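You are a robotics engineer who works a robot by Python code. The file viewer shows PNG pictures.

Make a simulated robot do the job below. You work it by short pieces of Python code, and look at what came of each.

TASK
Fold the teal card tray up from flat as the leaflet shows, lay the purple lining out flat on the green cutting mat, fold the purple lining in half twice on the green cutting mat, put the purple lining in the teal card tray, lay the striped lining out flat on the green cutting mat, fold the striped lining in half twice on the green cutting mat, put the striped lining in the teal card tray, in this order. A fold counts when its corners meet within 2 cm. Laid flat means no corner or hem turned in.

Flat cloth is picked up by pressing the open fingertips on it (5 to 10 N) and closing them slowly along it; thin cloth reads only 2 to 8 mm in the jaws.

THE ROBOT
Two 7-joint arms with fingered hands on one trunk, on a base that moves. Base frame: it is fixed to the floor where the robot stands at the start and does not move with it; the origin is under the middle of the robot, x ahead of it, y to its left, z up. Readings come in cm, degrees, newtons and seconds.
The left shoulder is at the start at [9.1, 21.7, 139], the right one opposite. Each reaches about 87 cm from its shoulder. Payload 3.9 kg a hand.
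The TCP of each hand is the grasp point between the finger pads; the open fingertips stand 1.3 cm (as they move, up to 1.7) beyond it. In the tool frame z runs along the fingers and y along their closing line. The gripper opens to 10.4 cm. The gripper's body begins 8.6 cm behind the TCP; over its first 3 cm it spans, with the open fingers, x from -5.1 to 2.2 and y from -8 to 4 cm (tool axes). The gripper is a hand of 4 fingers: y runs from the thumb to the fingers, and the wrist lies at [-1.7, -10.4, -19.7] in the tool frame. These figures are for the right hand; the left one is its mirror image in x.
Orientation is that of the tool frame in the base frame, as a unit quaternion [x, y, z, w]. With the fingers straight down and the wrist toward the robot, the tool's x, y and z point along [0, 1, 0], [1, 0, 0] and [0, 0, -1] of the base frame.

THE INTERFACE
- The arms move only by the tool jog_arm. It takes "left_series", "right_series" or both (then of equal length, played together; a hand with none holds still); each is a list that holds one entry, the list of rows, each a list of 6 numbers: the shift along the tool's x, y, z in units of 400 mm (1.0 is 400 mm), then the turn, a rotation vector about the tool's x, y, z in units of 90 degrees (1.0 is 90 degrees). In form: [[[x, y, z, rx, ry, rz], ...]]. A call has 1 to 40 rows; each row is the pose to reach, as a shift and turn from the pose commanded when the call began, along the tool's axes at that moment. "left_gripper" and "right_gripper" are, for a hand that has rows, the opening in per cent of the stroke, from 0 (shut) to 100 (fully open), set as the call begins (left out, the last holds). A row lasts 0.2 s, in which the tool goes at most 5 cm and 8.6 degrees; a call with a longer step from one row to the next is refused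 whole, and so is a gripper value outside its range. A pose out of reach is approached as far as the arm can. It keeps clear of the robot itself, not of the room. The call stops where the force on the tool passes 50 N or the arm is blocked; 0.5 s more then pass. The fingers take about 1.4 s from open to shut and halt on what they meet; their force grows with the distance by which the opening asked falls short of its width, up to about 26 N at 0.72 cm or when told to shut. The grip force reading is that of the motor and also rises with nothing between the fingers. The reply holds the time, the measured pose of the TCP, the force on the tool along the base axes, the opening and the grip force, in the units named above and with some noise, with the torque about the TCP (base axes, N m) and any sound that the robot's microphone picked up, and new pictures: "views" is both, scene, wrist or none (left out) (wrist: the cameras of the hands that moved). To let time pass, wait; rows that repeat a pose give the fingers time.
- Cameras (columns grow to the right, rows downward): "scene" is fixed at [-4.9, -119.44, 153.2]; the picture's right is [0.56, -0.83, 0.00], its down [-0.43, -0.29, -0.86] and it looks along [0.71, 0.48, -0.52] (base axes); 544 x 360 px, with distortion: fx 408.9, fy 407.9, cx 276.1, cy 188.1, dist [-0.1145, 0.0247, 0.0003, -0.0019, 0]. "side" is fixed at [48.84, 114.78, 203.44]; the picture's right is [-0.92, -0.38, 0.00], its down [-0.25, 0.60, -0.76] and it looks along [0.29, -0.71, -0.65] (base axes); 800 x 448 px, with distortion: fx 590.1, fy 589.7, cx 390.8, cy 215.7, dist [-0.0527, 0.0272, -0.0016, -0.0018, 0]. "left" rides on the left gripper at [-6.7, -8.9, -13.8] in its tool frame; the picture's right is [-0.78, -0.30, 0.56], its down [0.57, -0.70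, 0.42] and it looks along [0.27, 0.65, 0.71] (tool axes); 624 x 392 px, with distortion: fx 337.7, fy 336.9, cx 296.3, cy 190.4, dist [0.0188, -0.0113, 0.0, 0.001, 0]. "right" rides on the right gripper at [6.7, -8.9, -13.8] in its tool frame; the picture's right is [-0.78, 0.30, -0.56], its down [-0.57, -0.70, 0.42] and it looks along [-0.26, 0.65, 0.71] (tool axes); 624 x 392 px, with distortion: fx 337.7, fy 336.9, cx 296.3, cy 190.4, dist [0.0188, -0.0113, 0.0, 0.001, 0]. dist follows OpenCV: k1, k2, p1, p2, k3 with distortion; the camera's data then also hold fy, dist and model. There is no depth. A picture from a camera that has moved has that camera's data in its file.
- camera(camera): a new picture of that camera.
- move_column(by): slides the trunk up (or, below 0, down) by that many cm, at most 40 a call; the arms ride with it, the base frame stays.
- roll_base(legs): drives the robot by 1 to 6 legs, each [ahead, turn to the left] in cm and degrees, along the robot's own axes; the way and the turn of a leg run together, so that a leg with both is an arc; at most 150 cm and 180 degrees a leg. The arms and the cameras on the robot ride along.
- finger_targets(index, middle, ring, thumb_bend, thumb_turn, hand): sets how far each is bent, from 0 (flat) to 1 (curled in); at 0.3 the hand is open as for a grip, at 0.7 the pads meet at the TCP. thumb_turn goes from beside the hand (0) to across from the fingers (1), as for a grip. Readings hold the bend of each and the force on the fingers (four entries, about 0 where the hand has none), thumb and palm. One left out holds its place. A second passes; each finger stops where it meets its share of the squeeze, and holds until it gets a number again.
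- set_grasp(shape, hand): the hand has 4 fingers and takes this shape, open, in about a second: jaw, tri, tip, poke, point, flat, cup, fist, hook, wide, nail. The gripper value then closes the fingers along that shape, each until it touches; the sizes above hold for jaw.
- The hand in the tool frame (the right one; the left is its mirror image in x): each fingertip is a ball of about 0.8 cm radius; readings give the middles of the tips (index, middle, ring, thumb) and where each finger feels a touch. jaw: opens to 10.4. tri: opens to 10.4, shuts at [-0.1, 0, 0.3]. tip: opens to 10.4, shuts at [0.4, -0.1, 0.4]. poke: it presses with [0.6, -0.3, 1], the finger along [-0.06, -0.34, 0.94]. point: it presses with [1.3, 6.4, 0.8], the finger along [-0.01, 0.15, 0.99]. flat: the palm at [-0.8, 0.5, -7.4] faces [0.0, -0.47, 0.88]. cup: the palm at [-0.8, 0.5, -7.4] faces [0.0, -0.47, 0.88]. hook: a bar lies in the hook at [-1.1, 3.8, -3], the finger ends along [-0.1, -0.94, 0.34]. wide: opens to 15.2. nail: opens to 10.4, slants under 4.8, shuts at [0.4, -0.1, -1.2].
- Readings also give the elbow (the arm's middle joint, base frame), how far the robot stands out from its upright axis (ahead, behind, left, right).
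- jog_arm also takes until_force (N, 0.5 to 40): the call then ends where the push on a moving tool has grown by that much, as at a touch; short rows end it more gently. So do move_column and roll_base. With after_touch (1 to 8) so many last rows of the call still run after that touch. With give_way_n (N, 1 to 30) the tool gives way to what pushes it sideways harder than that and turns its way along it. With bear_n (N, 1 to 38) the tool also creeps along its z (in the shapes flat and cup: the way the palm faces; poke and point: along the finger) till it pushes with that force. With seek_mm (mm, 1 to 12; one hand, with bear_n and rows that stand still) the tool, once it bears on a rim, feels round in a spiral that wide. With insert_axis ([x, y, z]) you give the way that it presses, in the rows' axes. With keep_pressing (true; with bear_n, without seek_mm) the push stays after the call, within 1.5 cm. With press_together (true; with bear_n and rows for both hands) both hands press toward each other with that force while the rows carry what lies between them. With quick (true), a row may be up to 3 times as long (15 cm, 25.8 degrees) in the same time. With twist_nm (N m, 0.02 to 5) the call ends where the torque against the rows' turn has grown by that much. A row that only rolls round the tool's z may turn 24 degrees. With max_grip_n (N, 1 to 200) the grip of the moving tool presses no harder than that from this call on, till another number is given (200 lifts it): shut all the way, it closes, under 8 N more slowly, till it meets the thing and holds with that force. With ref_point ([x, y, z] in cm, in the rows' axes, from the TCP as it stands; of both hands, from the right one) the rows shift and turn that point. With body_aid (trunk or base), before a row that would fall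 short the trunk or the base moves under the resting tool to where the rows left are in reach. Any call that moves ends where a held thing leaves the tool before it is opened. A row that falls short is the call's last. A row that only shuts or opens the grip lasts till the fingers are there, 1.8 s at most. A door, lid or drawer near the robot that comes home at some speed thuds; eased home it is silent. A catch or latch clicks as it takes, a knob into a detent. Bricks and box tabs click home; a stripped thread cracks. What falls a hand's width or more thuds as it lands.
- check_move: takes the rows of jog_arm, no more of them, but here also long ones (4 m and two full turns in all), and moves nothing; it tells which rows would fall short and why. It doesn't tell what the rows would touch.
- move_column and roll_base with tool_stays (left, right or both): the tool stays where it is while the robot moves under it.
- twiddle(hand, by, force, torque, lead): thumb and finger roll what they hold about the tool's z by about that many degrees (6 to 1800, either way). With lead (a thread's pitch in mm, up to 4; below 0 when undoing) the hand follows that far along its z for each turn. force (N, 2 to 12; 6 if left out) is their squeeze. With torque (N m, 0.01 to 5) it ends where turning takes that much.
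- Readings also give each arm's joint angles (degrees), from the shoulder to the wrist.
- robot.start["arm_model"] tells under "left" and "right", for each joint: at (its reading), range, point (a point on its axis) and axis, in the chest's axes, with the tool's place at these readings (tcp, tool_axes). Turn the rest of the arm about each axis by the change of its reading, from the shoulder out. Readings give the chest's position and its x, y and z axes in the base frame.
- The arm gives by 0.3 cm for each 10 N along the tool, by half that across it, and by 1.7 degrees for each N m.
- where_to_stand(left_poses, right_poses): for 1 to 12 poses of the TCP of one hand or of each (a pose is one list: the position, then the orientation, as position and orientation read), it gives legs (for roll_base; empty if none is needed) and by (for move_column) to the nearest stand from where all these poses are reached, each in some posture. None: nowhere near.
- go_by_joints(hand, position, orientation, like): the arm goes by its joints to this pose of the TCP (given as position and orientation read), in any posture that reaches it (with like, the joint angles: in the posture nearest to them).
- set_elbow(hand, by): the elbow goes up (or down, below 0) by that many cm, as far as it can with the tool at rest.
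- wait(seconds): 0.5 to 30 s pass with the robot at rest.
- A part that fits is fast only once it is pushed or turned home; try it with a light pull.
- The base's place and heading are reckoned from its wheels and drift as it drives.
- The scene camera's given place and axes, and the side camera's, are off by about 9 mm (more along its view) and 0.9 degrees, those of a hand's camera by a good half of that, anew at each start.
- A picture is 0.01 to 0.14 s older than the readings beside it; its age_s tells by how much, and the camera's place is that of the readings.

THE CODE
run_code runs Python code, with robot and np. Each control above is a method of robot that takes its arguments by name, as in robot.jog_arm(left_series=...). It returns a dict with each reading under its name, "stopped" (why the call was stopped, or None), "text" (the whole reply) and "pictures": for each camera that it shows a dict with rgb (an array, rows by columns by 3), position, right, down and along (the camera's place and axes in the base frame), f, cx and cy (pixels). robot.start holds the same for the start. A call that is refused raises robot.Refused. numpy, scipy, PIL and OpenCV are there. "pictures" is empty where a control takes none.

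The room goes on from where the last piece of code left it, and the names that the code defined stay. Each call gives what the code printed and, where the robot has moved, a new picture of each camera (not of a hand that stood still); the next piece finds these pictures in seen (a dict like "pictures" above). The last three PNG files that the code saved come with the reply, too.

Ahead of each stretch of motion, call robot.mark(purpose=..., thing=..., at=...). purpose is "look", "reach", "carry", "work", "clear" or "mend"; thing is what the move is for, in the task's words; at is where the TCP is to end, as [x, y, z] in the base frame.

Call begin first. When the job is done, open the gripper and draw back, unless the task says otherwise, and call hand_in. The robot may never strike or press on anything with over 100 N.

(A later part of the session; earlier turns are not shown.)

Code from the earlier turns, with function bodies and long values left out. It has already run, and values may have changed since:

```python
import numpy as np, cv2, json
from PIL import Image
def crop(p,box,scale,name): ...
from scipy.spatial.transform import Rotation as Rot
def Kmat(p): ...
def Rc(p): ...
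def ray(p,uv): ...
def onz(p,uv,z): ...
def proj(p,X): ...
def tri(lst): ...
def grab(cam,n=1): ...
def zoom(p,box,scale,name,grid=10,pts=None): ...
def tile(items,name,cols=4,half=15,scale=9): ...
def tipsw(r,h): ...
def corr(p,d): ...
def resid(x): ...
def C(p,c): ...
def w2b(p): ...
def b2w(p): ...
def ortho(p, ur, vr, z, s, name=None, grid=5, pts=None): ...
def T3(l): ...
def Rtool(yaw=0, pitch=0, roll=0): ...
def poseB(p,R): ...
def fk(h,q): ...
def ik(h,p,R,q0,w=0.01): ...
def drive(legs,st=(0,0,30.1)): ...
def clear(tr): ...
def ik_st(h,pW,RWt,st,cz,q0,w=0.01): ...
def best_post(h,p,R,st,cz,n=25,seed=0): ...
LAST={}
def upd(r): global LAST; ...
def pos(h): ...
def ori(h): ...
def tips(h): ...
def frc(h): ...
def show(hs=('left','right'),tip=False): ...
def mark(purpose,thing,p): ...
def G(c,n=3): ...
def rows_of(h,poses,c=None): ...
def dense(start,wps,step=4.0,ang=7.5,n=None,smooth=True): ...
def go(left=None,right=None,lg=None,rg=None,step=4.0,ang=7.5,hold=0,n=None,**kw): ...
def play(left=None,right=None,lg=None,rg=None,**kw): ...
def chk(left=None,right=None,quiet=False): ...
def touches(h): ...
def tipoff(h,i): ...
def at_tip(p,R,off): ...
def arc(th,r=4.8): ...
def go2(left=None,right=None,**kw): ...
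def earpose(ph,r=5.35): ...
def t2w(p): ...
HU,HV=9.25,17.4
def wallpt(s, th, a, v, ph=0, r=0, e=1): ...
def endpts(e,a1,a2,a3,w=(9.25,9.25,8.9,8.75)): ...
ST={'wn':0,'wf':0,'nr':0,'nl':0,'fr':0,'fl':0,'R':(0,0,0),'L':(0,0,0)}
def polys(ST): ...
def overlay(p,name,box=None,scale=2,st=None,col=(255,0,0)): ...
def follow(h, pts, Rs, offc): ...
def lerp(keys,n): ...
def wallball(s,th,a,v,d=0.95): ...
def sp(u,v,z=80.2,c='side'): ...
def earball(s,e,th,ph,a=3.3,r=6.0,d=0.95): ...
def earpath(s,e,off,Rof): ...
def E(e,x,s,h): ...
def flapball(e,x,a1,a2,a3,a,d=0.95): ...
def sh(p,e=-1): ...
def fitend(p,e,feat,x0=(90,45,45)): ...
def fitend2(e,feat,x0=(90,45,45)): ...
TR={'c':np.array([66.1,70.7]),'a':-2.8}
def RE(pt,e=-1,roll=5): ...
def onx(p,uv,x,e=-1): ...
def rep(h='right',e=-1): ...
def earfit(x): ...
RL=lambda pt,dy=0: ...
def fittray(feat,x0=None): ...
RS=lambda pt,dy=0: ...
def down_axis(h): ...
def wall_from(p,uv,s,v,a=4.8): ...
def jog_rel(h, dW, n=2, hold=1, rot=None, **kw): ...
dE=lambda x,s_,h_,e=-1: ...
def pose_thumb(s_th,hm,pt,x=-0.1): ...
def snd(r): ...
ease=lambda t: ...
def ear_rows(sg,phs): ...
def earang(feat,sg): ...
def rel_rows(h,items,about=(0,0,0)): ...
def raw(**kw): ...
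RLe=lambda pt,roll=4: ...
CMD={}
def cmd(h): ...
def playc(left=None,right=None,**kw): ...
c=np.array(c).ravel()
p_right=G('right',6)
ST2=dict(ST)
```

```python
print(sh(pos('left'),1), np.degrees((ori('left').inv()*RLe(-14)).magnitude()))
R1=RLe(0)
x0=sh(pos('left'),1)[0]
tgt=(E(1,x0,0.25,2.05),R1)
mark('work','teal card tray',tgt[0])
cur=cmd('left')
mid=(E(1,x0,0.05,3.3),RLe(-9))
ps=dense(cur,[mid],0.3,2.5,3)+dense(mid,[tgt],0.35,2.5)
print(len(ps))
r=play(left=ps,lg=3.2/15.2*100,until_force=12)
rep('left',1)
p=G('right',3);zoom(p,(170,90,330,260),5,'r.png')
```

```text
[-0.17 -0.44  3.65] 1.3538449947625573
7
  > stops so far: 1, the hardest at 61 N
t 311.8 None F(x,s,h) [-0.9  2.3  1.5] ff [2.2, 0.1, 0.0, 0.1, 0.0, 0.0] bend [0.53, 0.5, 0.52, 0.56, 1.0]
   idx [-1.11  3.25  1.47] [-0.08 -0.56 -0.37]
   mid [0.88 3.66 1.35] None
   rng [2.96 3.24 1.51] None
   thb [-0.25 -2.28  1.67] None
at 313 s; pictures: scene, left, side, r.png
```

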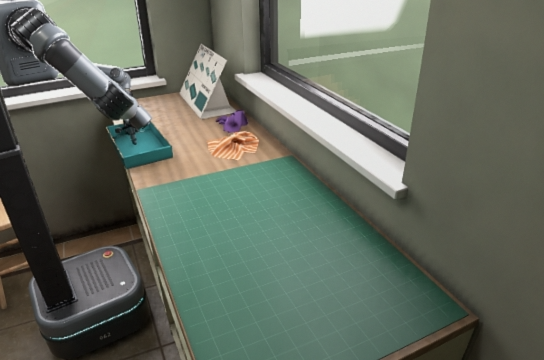

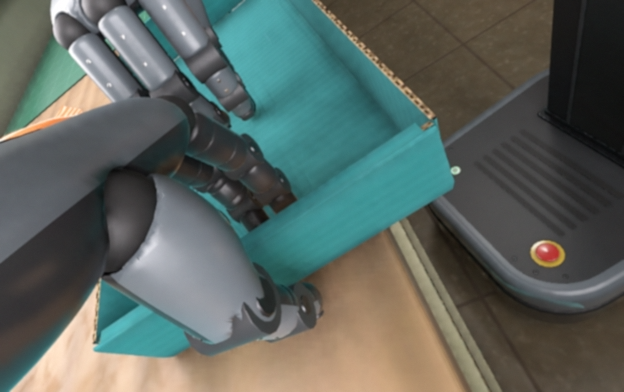

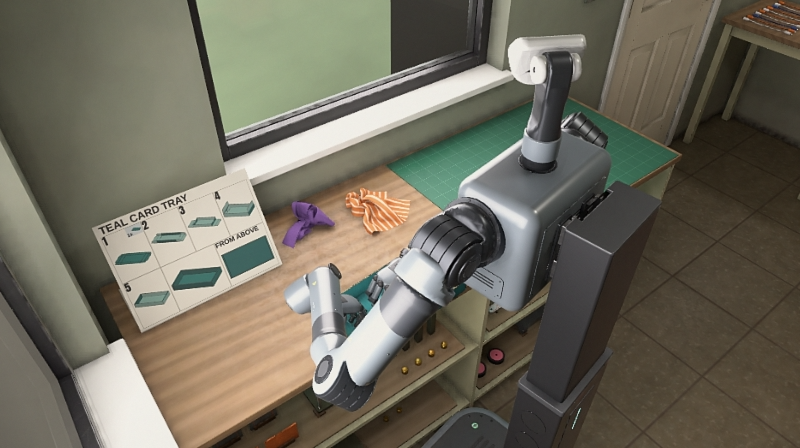

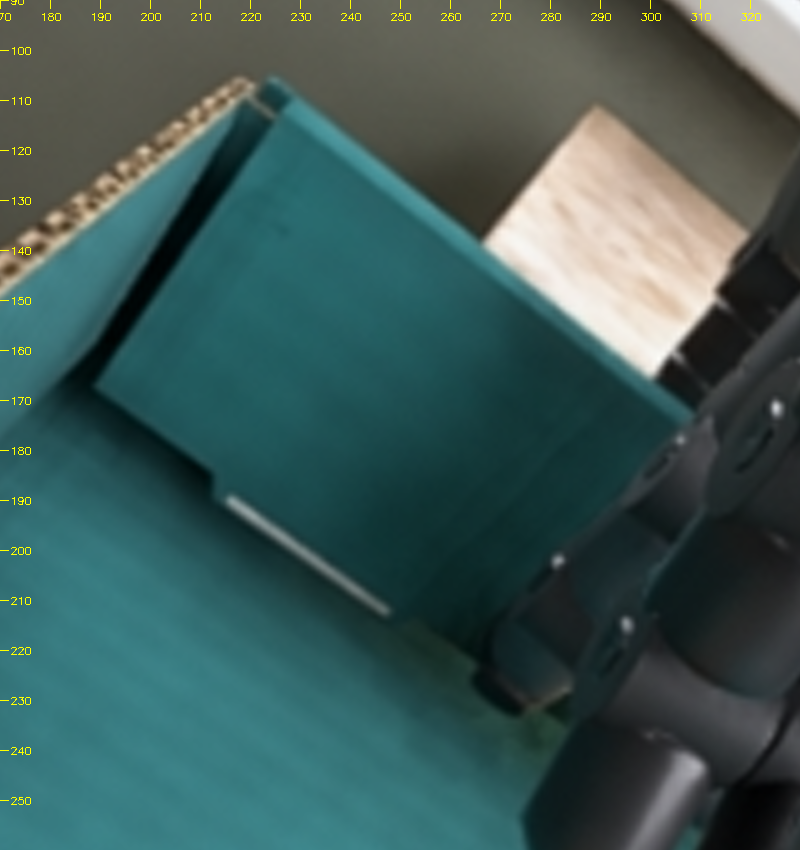

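```python
mark('work','teal card tray',pos('left')+[0,0,0.3])
r=jog_rel('left',dE(0,-0.1,0.35,1),n=5,hold=3,left_gripper=0.0)
print(snd(r))
rep('left',1);print(LAST['left_opening'])
p=G('right',3);zoom(p,(170,90,330,260),5,'r.png')
```

```text
> stops so far: 1, the hardest at 61 N
['stops so far: 1, the hardest at 61 N']
t 316.6 None F(x,s,h) [-0.1 -4.7 -5.8] ff [7.5, 4.2, 1.2, 0.0, 18.6, 0.0] bend [0.62, 0.61, 0.61, 0.66, 1.0]
   idx [-1.19  1.66  1.58] [ 0.09 -0.58 -0.06]
   mid [0.68 1.7  1.46] [ 0.07 -0.49 -0.11]
   rng [2.77 1.7  1.78] [-0.07 -0.59 -0.18]
   thb [-0.36 -1.12  1.74] [0.07 0.68 0.12]
1.78
at 317 s; pictures: scene, left, side, r.png
```

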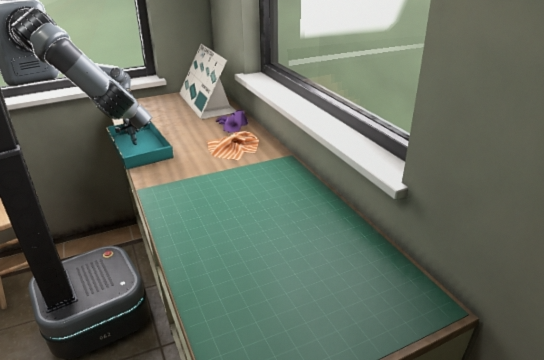

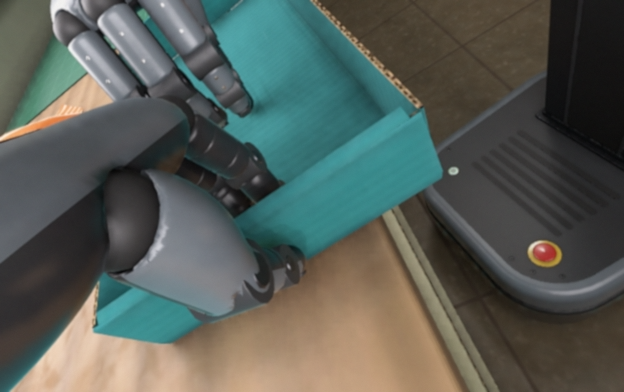

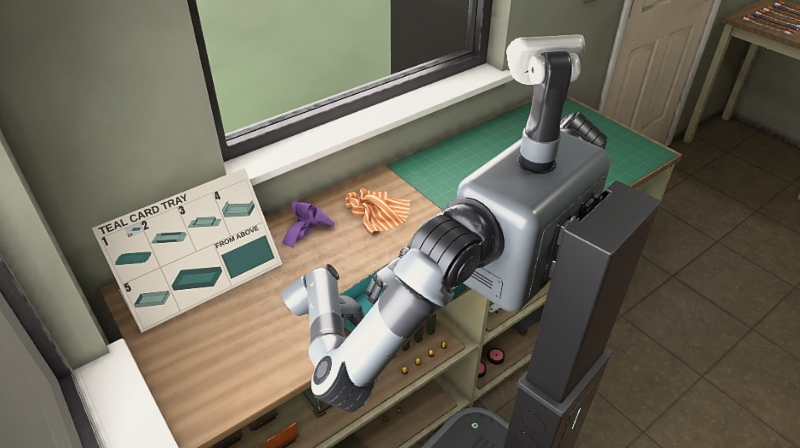

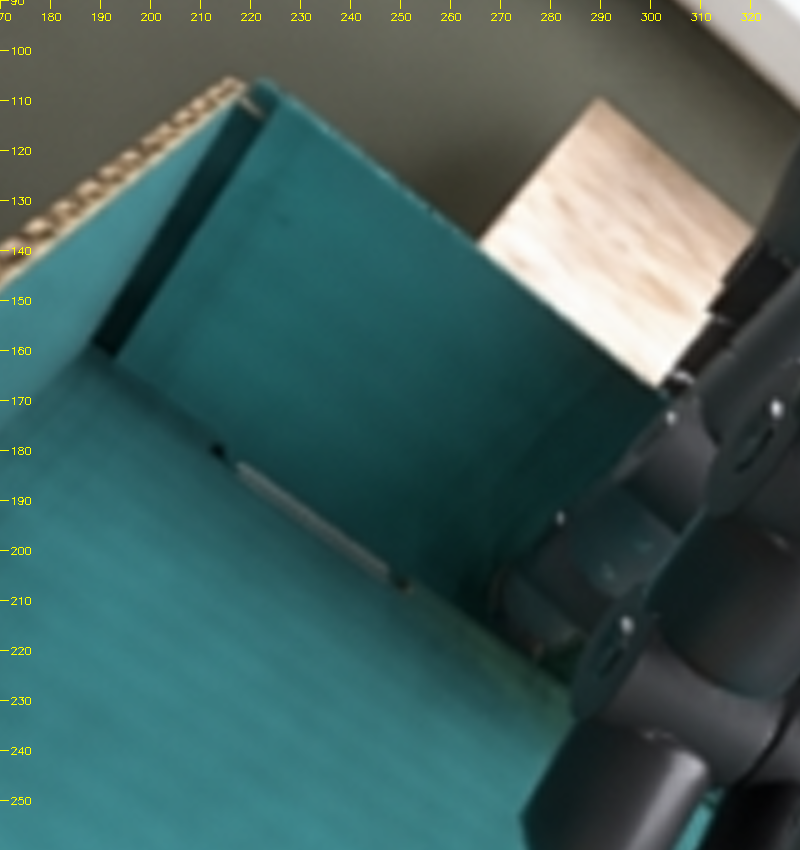

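```python
mark('work','teal card tray',pos('left')+dE(0,-0.55,-0.2,1))
r=jog_rel('left',dE(0,-0.55,-0.2,1),n=3,hold=2)
rep('left',1);print(LAST['left_opening'])
p=G('right',3);zoom(p,(170,90,330,260),5,'r.png')
```

```text
> stops so far: 1, the hardest at 61 N
t 318.4 None F(x,s,h) [-0.5  2.1 -0.1] ff [11.5, 6.0, 3.6, 0.0, 18.6, 0.0] bend [0.64, 0.63, 0.63, 0.72, 1.0]
   idx [-1.15  1.31  1.56] [-0.03 -0.63 -0.02]
   mid [0.79 1.34 1.45] [-0.08 -0.54 -0.04]
   rng [2.76 1.41 1.56] [-0.06 -0.55  0.  ]
   thb [-0.33 -0.73  1.59] [0.01 0.57 0.1 ]
1.22
at 318 s; pictures: scene, side, r.png
```

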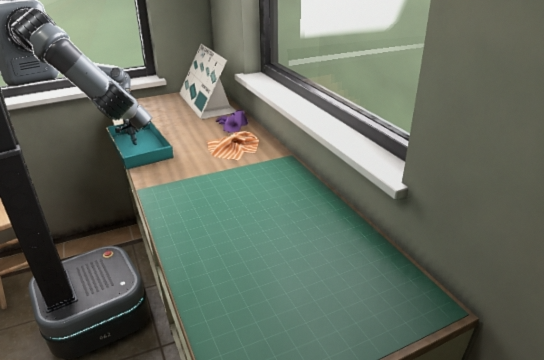

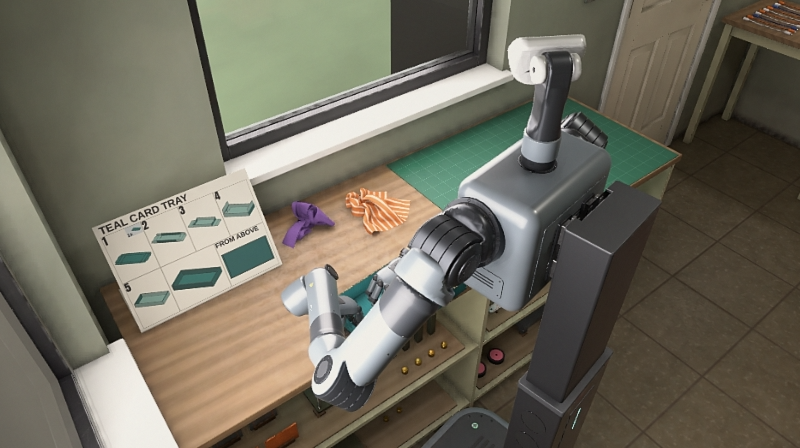

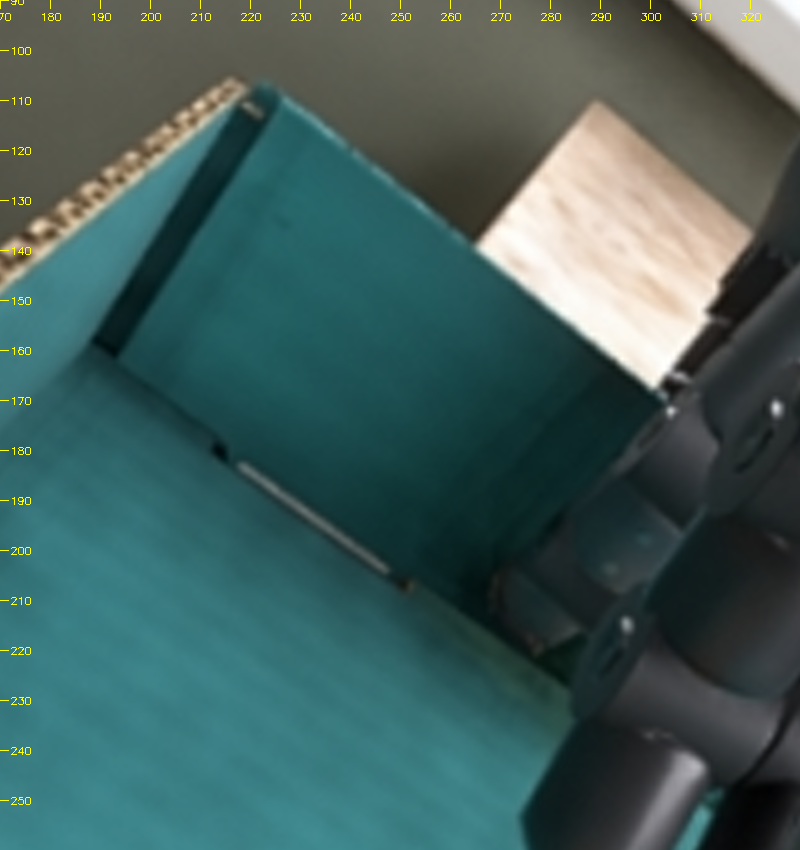

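```python
print(LAST['left_fingertips'])
ax=dE(1,0,0,1)
mark('work','teal card tray',pos('left')+[0,0,-0.4])
r=jog_rel('left',[0,0,0],n=7,hold=3,rot=ax*11,ref_point=[0,0.5,0.4],bear_n=17,insert_axis=down_axis('left'),max_grip_n=14)
print(snd(r))
rep('left',1);print(LAST['left_opening'])
p=G('right',3);zoom(p,(170,90,330,260),5,'r.png')
```

```text
[[-0.8, 1.75, 0.26], [1.14, 1.76, 0.23], [3.1, 1.81, -0.02], [0.0, -0.3, 0.17]]
  > heard: click, click
  > stops so far: 1, the hardest at 61 N
['heard: click, click', 'stops so far: 1, the hardest at 61 N']
t 320.8 None F(x,s,h) [-1.3  1.9 16.8] ff [11.7, 5.4, 1.0, 0.0, 11.3, 0.0] bend [0.64, 0.64, 0.63, 0.74, 1.0]
   idx [-1.06  1.41  1.14] [ 0.16 -0.42 -0.42]
   mid [0.75 1.33 1.11] [ 0.27 -0.55 -0.4 ]
   rng [2.85 1.49 1.15] [ 0.01 -0.73  0.01]
   thb [-0.22 -0.82  1.62] [-0.11  0.73  0.02]
1.44
at 321 s; pictures: scene, left, side, r.png
```

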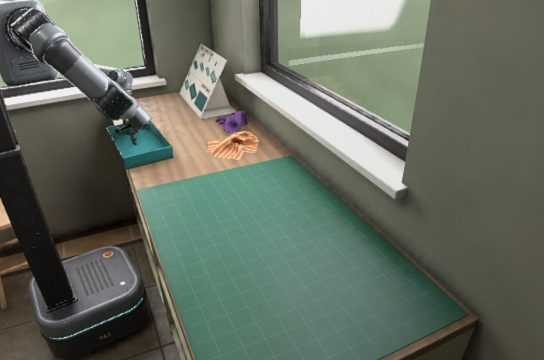

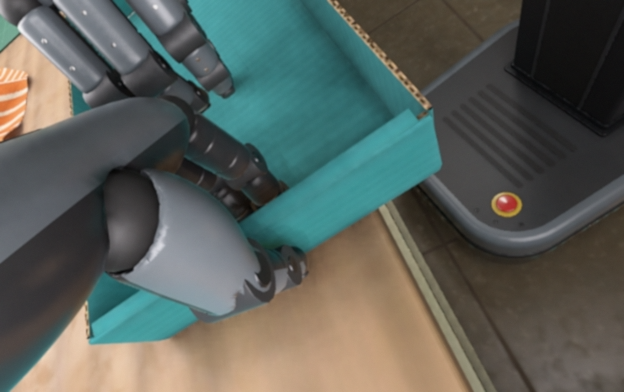

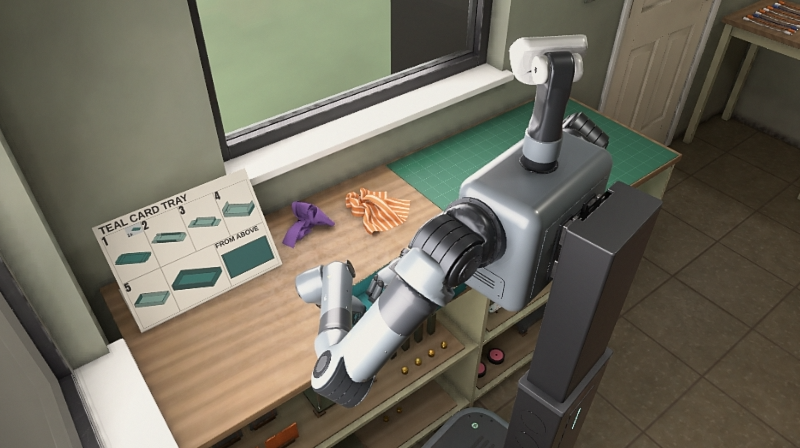

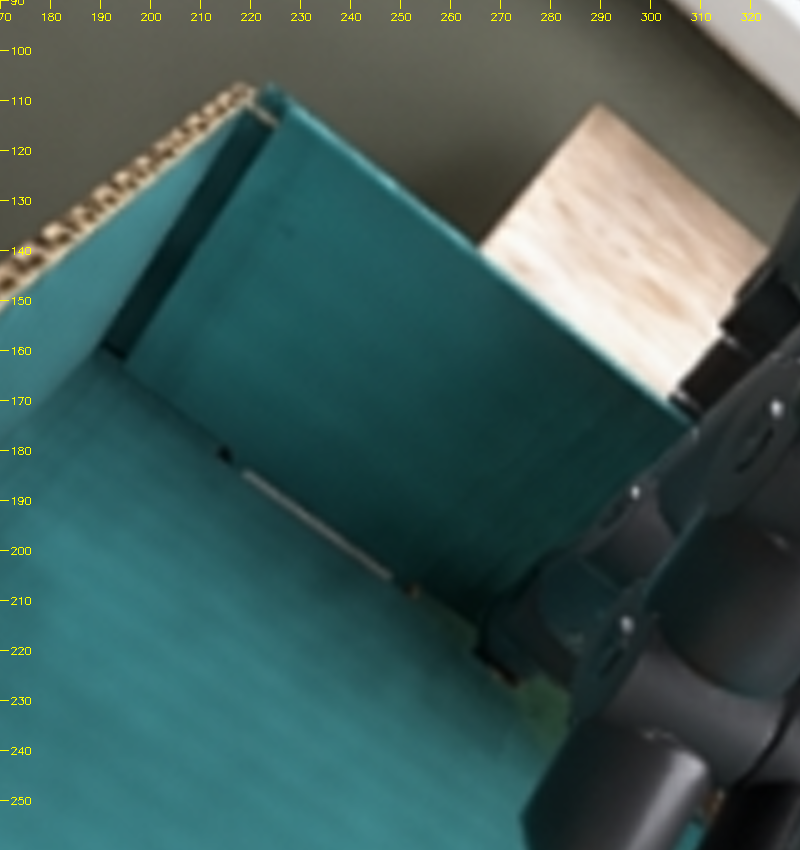

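```python
def slide_rows(c2,a2,N=9,up=(1.05,0.7)):
    out={}
    for h,dz in zip(('left','right'),up):
        it=[([0,0,dz*0.6],[0,0,0]),([0,0,dz],[0,0,0])]
        p=pos(h);c=np.array([*TR['c'],p[2]])
        for k in range(1,N+1):
            s=0.5-0.5*np.cos(np.pi*k/N)
            da=(a2-TR['a'])*s
            q=Rot.from_euler('z',da,degrees=True).apply(p-c)+c+s*np.array([c2[0]-c[0],c2[1]-c[1],0])
            it.append((q-p+[0,0,dz],[0,0,da]))
        out[h+'_series']=[rel_rows(h,it)]
    return out
a=slide_rows((83.0,69.5),0)
print(robot.check_move(**a)['text'])
p_side=G('side',6)
zoom(p_side,(265,175,425,260),7,'s.png')
ortho(p_side,(88,124),(20,80),81,18,'o.png')
```

```text
every row is in reach
left fingertips at the last pose, as now bent (base frame): [[113.8, 33.2, 81.3], [115.5, 32.2, 81.3], [117.2, 31.1, 81.3], [115.5, 34.6, 81.9]]
right fingertips at the last pose, as now bent (base frame): [[108.6, 25.9, 84.3], [110.2, 25.0, 84.5], [111.6, 23.9, 84.8], [107.2, 21.6, 81.3]]
at 321 s; pictures: scene, side, s.png, o.png
```

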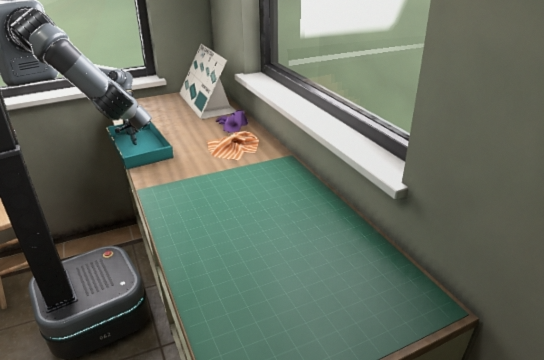

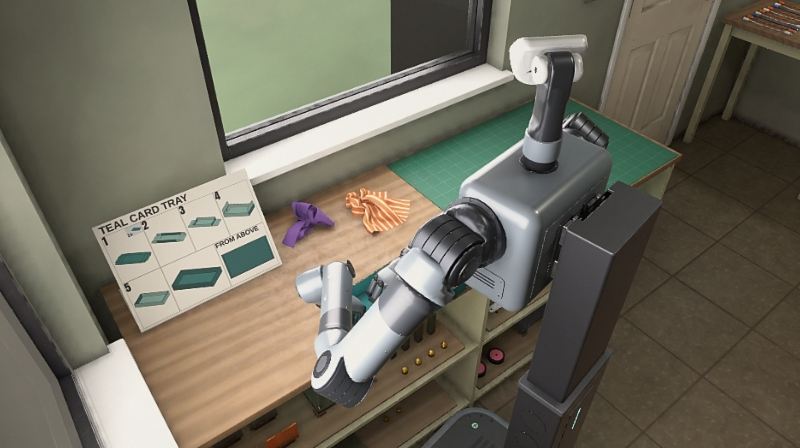

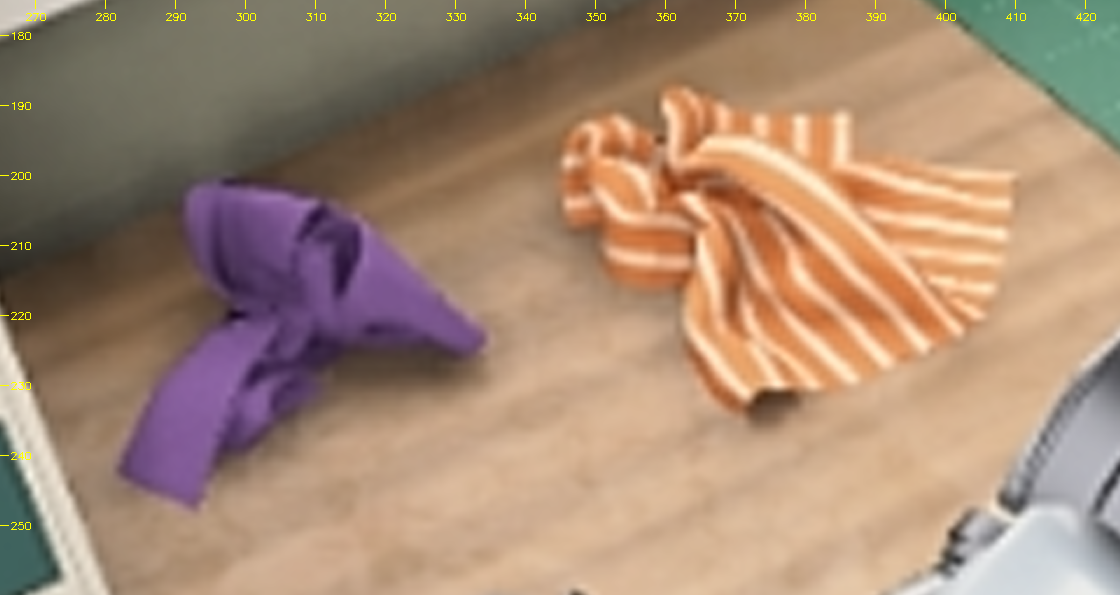

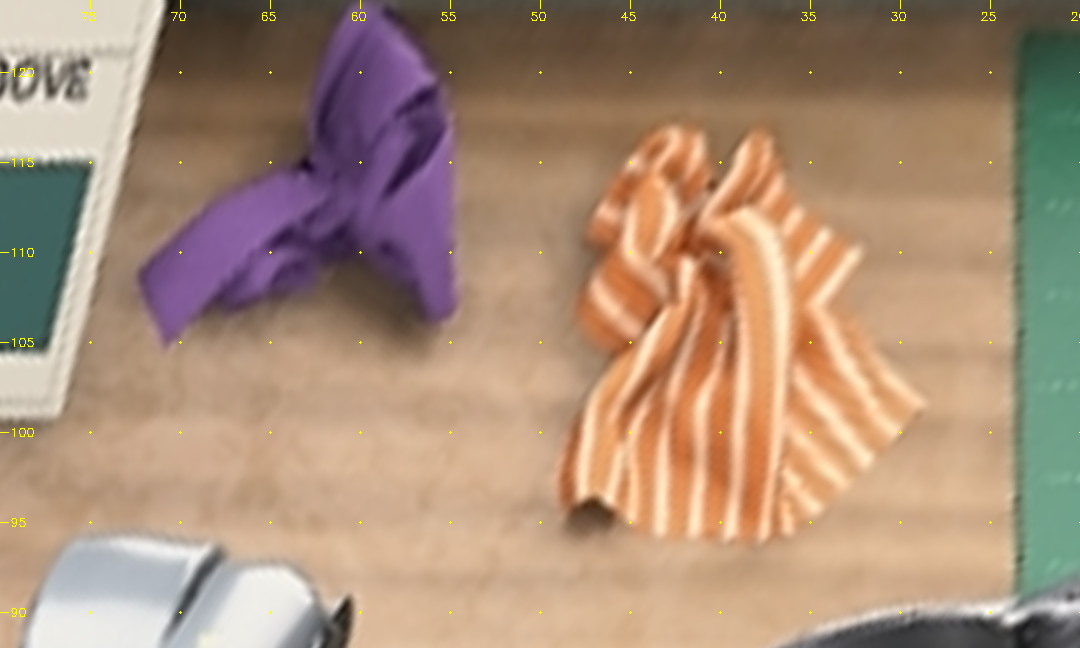

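```python
mark('carry','teal card tray',[82.8,86.8,82])
r=raw(**a)
TR0=dict(TR);TR['c']=np.array([83.0,69.6]);TR['a']=0.
rep('left',1);rep('right',1)
p=G('left',2);overlay(p,'l.png',None,2,ST2)
p=G('scene',3);overlay(p,'s.png',(100,80,280,190),6,ST2)
```

```text
> stops so far: 1, the hardest at 61 N
t 324.0 None F(x,s,h) [-0.5 -1.5  1.9] ff [4.2, 3.6, 1.8, 0.0, 10.4, 0.0] bend [0.64, 0.63, 0.62, 0.72, 1.0]
   idx [-1.19  1.24  1.12] [-0.04 -0.58 -0.04]
   mid [0.73 1.34 0.89] [ 0.11 -0.61 -0.06]
   rng [2.75 1.52 1.13] [ 0.02 -0.7  -0.01]
   thb [-0.44 -0.9   1.61] [-0.04  0.6  -0.03]
t 324.0 None F(x,s,h) [ 0.6 -1.2  0.9] ff [0.1, 0.1, 0.1, 0.0, 0.4, 0.0] bend [0.74, 0.74, 0.74, 0.35, 0.98]
   idx [-1.93 10.15  4.2 ] None
   mid [-0.06 10.09  4.37] None
   rng [ 1.65 10.35  4.62] None
   thb [-1.26 14.75  1.14] [-0.23  0.54 -0.95]
at 324 s; pictures: scene, right, left, side, l.png, s.png
```

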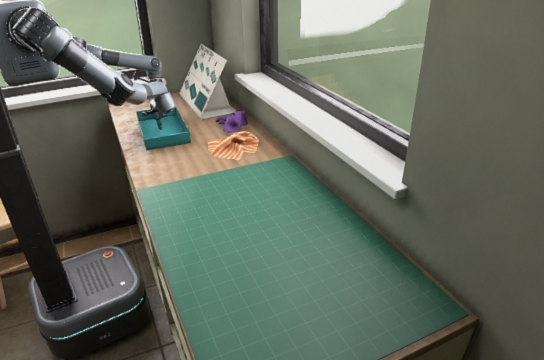

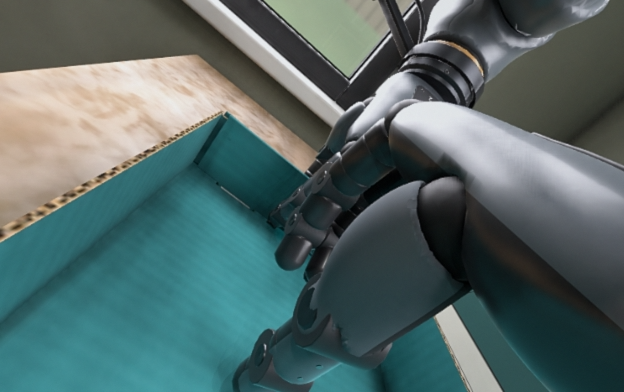

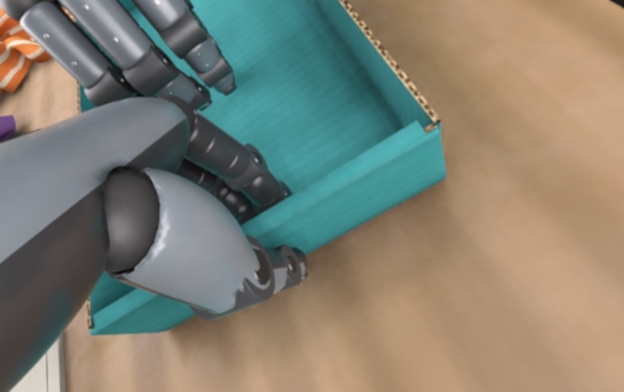

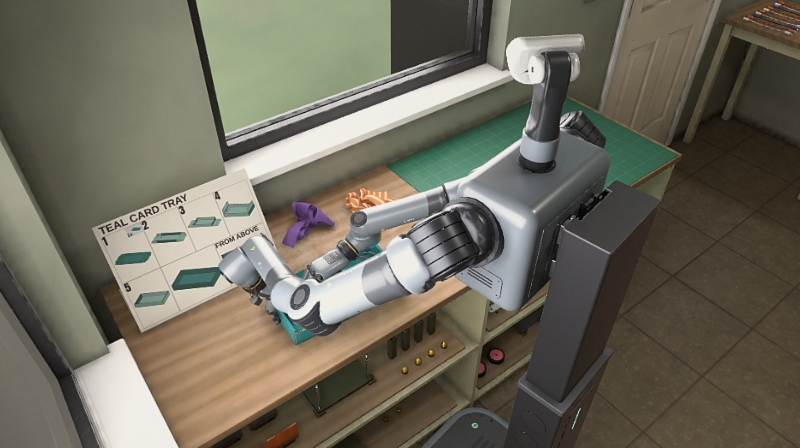

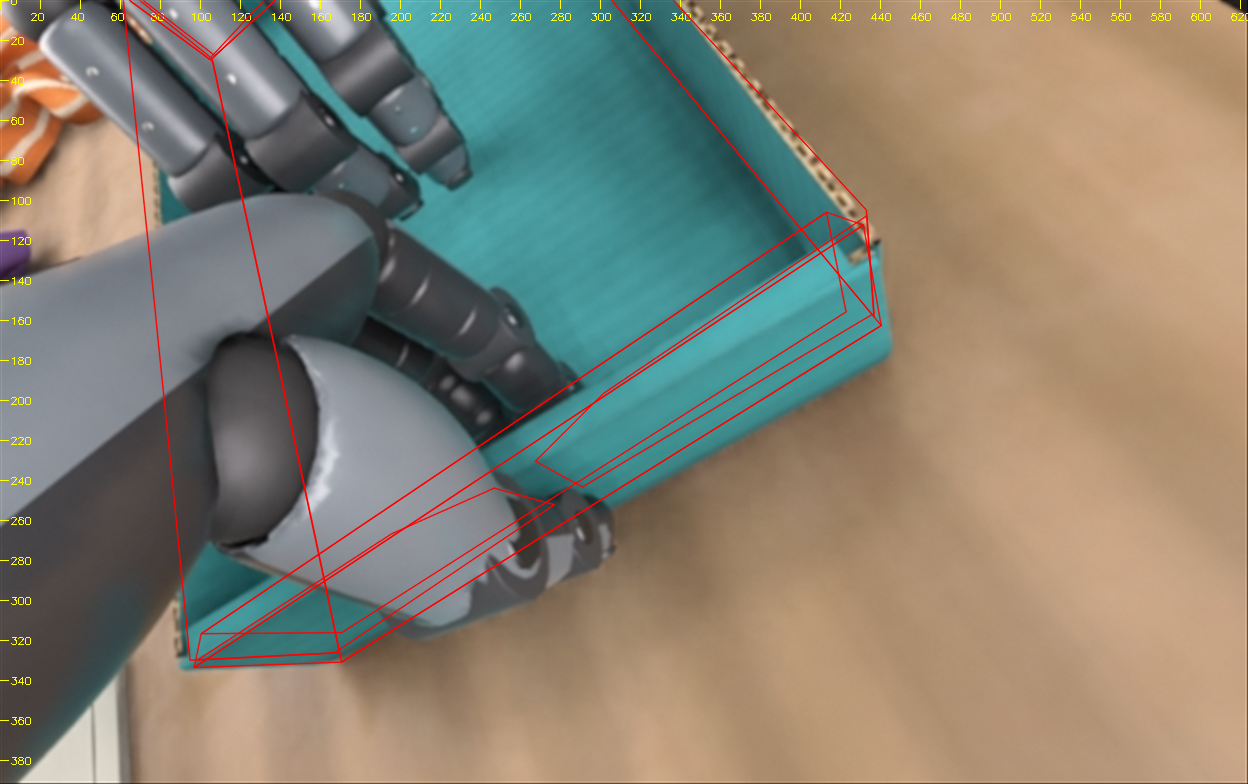

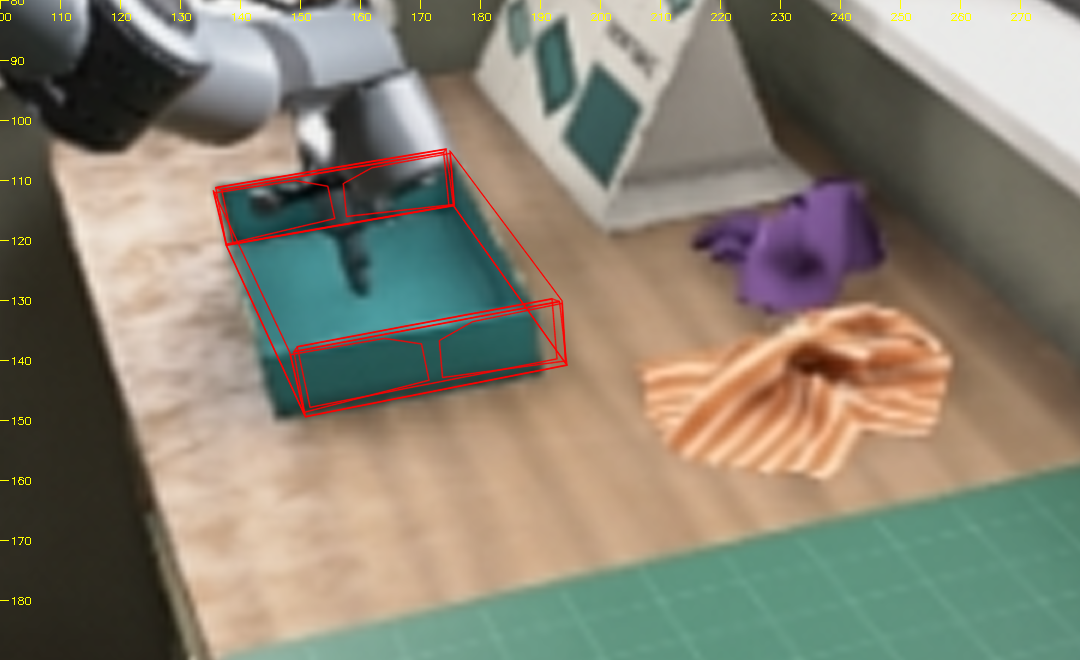

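```python
CMD['left']=None;CMD['right']=None
pl,Rl=cmd('left');pr,Rr=cmd('right')
Lw=[(pl+[0,-0.3,0.3],Rl),(pl+[0,-0.3,3.5],Rl),(pl+[0,-0.5,8],Rtool(-85,-6,0)),([88,79,95],Rtool(-50,0,0)),([96,69,98],Rtool(-15,5,0))]
Rw=[(pr+[0,-0.5,1.5],Rr),(pr+[0,-2,6],Rr),(pr+[1,-7,10],Rtool(80,26,0)),([89,58,97],Rtool(50,15,0)),([96,49,98],Rtool(22,5,0))]
print(chk(Lw,Rw))
```

```text
every row is in reach
True
at 324 s; pictures: scene, side
```

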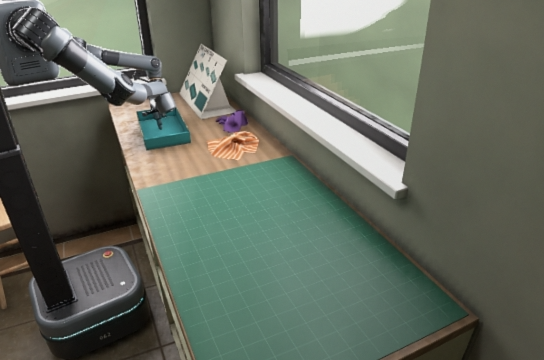

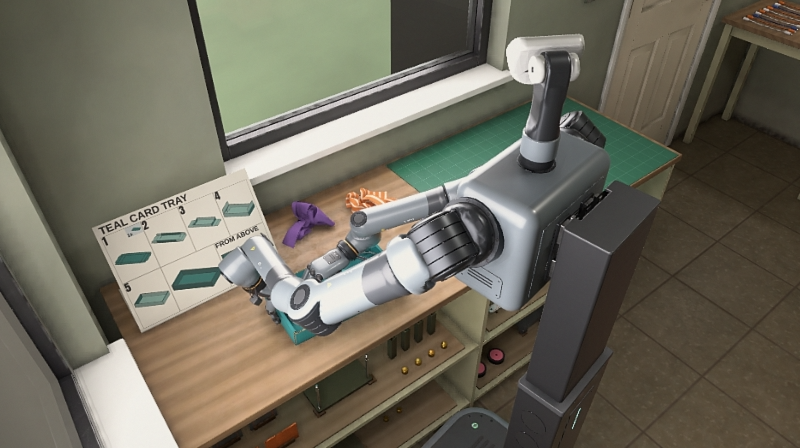

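```python
mark('clear','teal card tray',pl+[0,0,8])
L=dense(cmd('left'),Lw[:1],1,5,2)+dense(Lw[0],Lw[1:3],2,4,4)
R=dense(cmd('right'),Rw[:3],2,4,len(L))
print(len(L),len(R))
r=play(L,R,lg=30,rg=50,max_grip_n=200)
print(snd(r),r['stopped'])
if r['stopped'] is None:
    mark('reach','purple lining',Lw[-1][0])
    r=go(Lw[3:],Rw[3:],lg=45,rg=65,step=3.5,ang=7.5)
    r=upd(robot.set_grasp(shape='jaw',hand='left'))
pL=G('left',4);pR=G('right',4)
Image.fromarray(pL['rgb']).resize((1248,784),Image.BICUBIC).save('l.png')
Image.fromarray(pR['rgb']).resize((1248,784),Image.BICUBIC).save('r.png')
print(pos('left'),pos('right'),LAST['left_joint angles'],LAST['right_joint angles'])
```

```text
6 7
  > stops so far: 1, the hardest at 61 N
['stops so far: 1, the hardest at 61 N'] None
  > stops so far: 1, the hardest at 61 N
[95.89143446 69.10996453 98.11      ] [96.27276687 49.01087286 97.97      ] [27.9, 24.6, -34.6, 92.7, 24.0, -59.8, 19.2] [22.7, 31.0, -37.6, 101.6, 15.1, -63.0, 36.7]
at 329 s; pictures: scene, right, left, side, l.png, r.png
```

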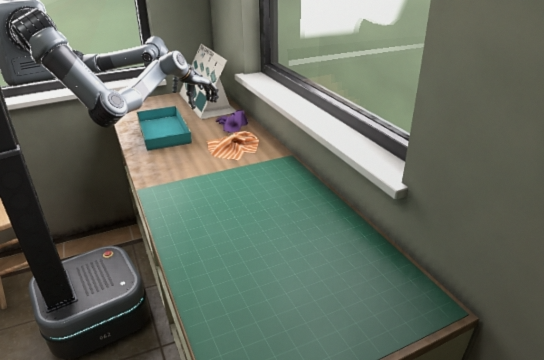

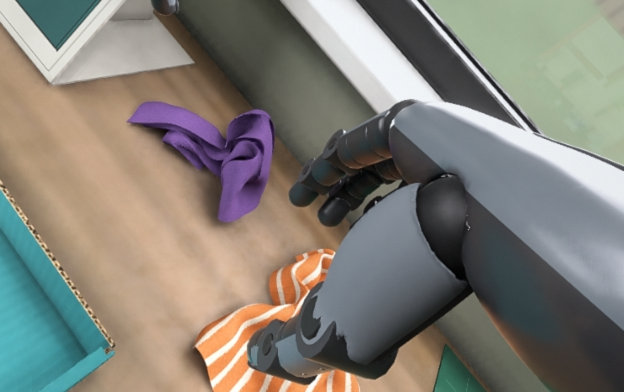

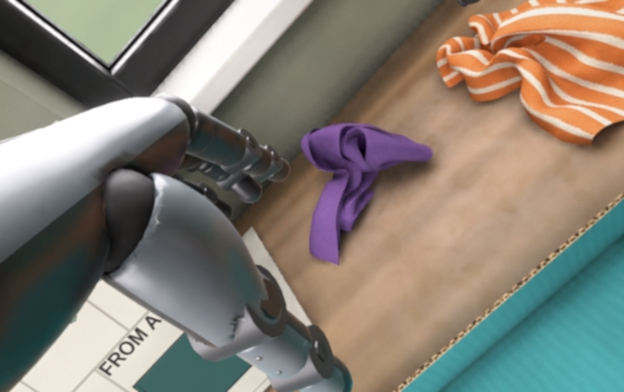

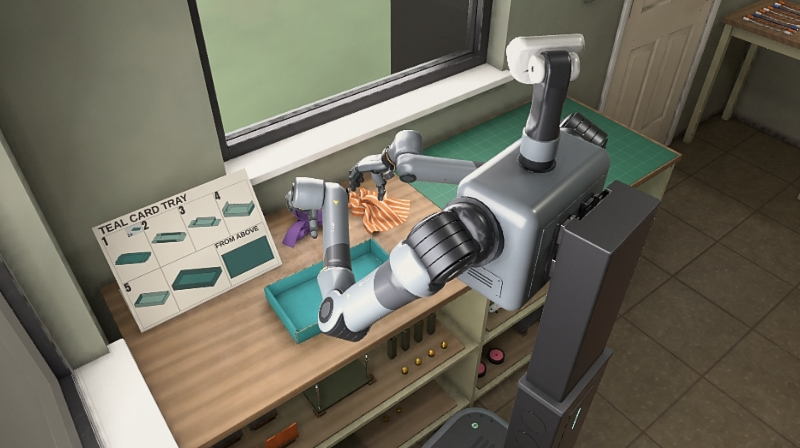

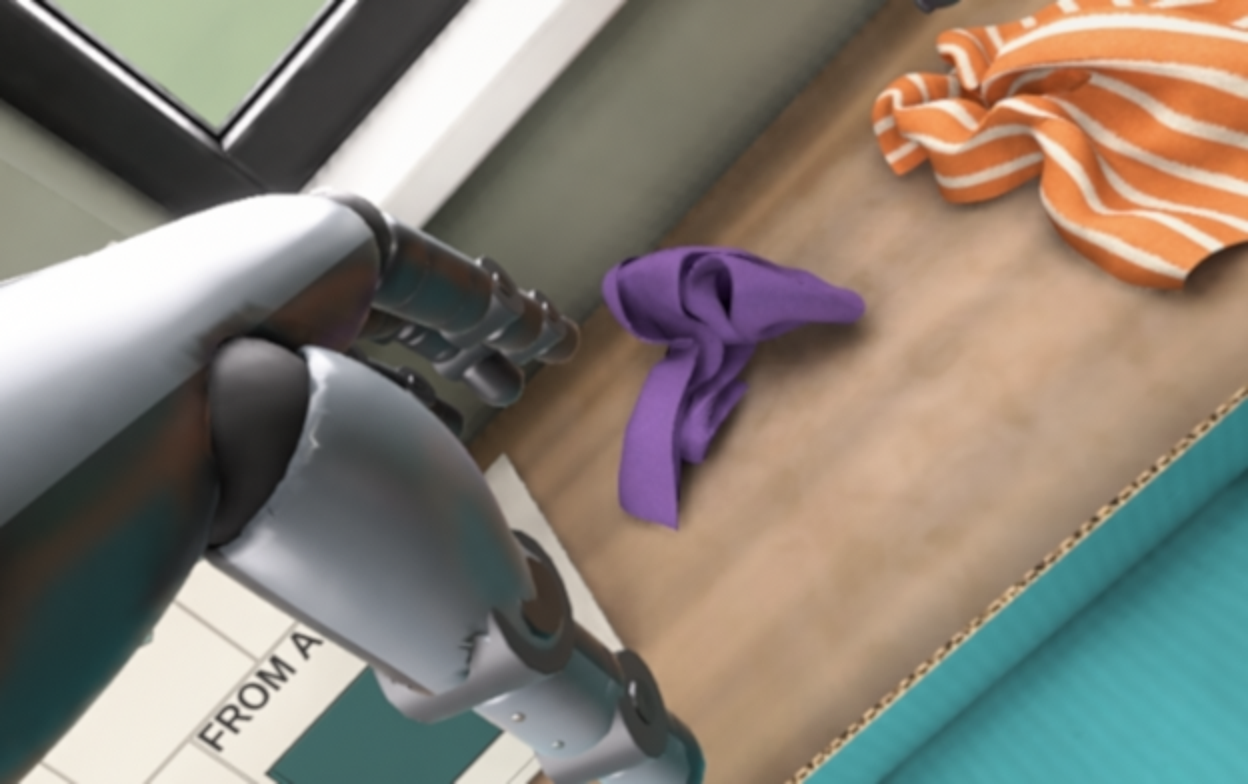

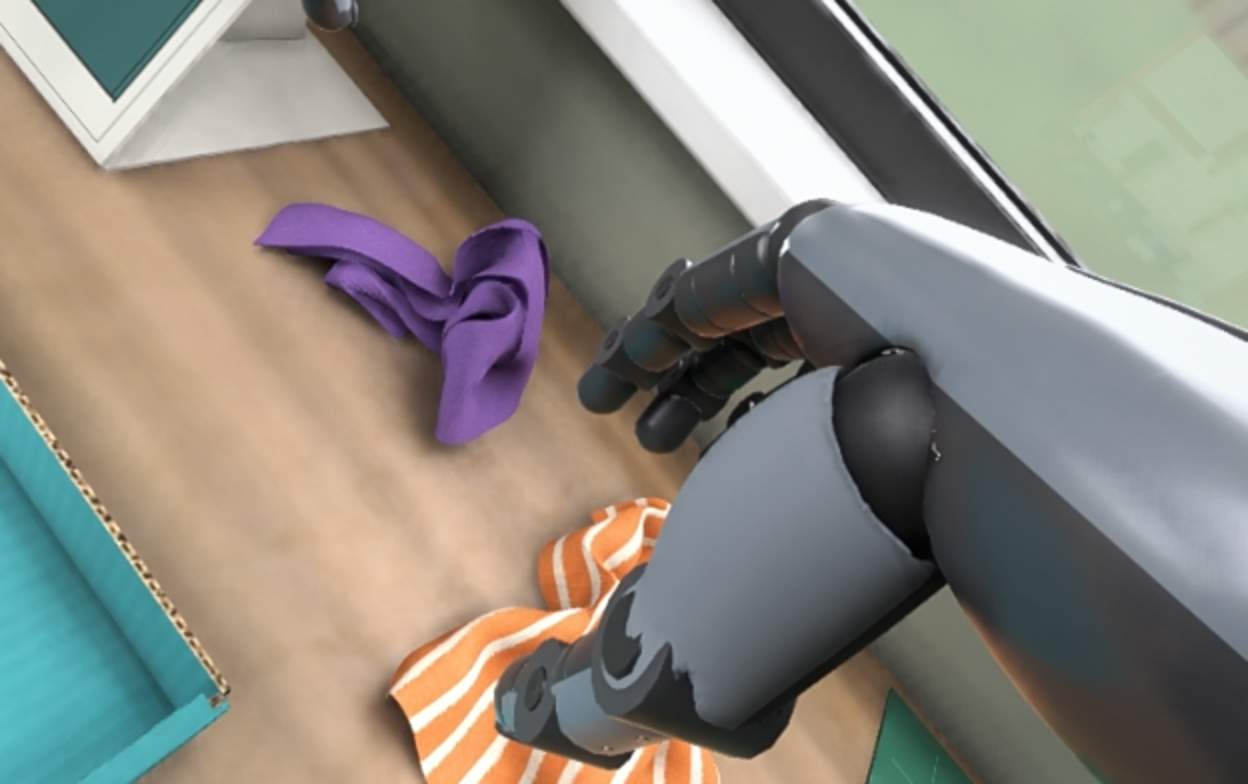

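```python
pL=G('left',10);pR=G('right',10)
def enh(p,gain=1.9,gam=0.9):
    q=dict(p);im=p['rgb'].astype(np.float32)
    bl=cv2.GaussianBlur(im,(0,0),1.6);im=im+0.9*(im-bl)
    q['rgb']=np.clip(255*(np.clip(im,0,255)/255*gain)**gam,0,255).astype(np.uint8);return q
zoom(enh(pL,1.5),(290,110,445,275),7,'l.png')
zoom(enh(pR,1.5),(118,90,288,232),7,'r.png')
p_scene=G('scene',10);zoom(enh(p_scene,1.5),(205,100,260,140),16,'s.png')
```

```text
at 329 s; pictures: l.png, r.png, s.png
```

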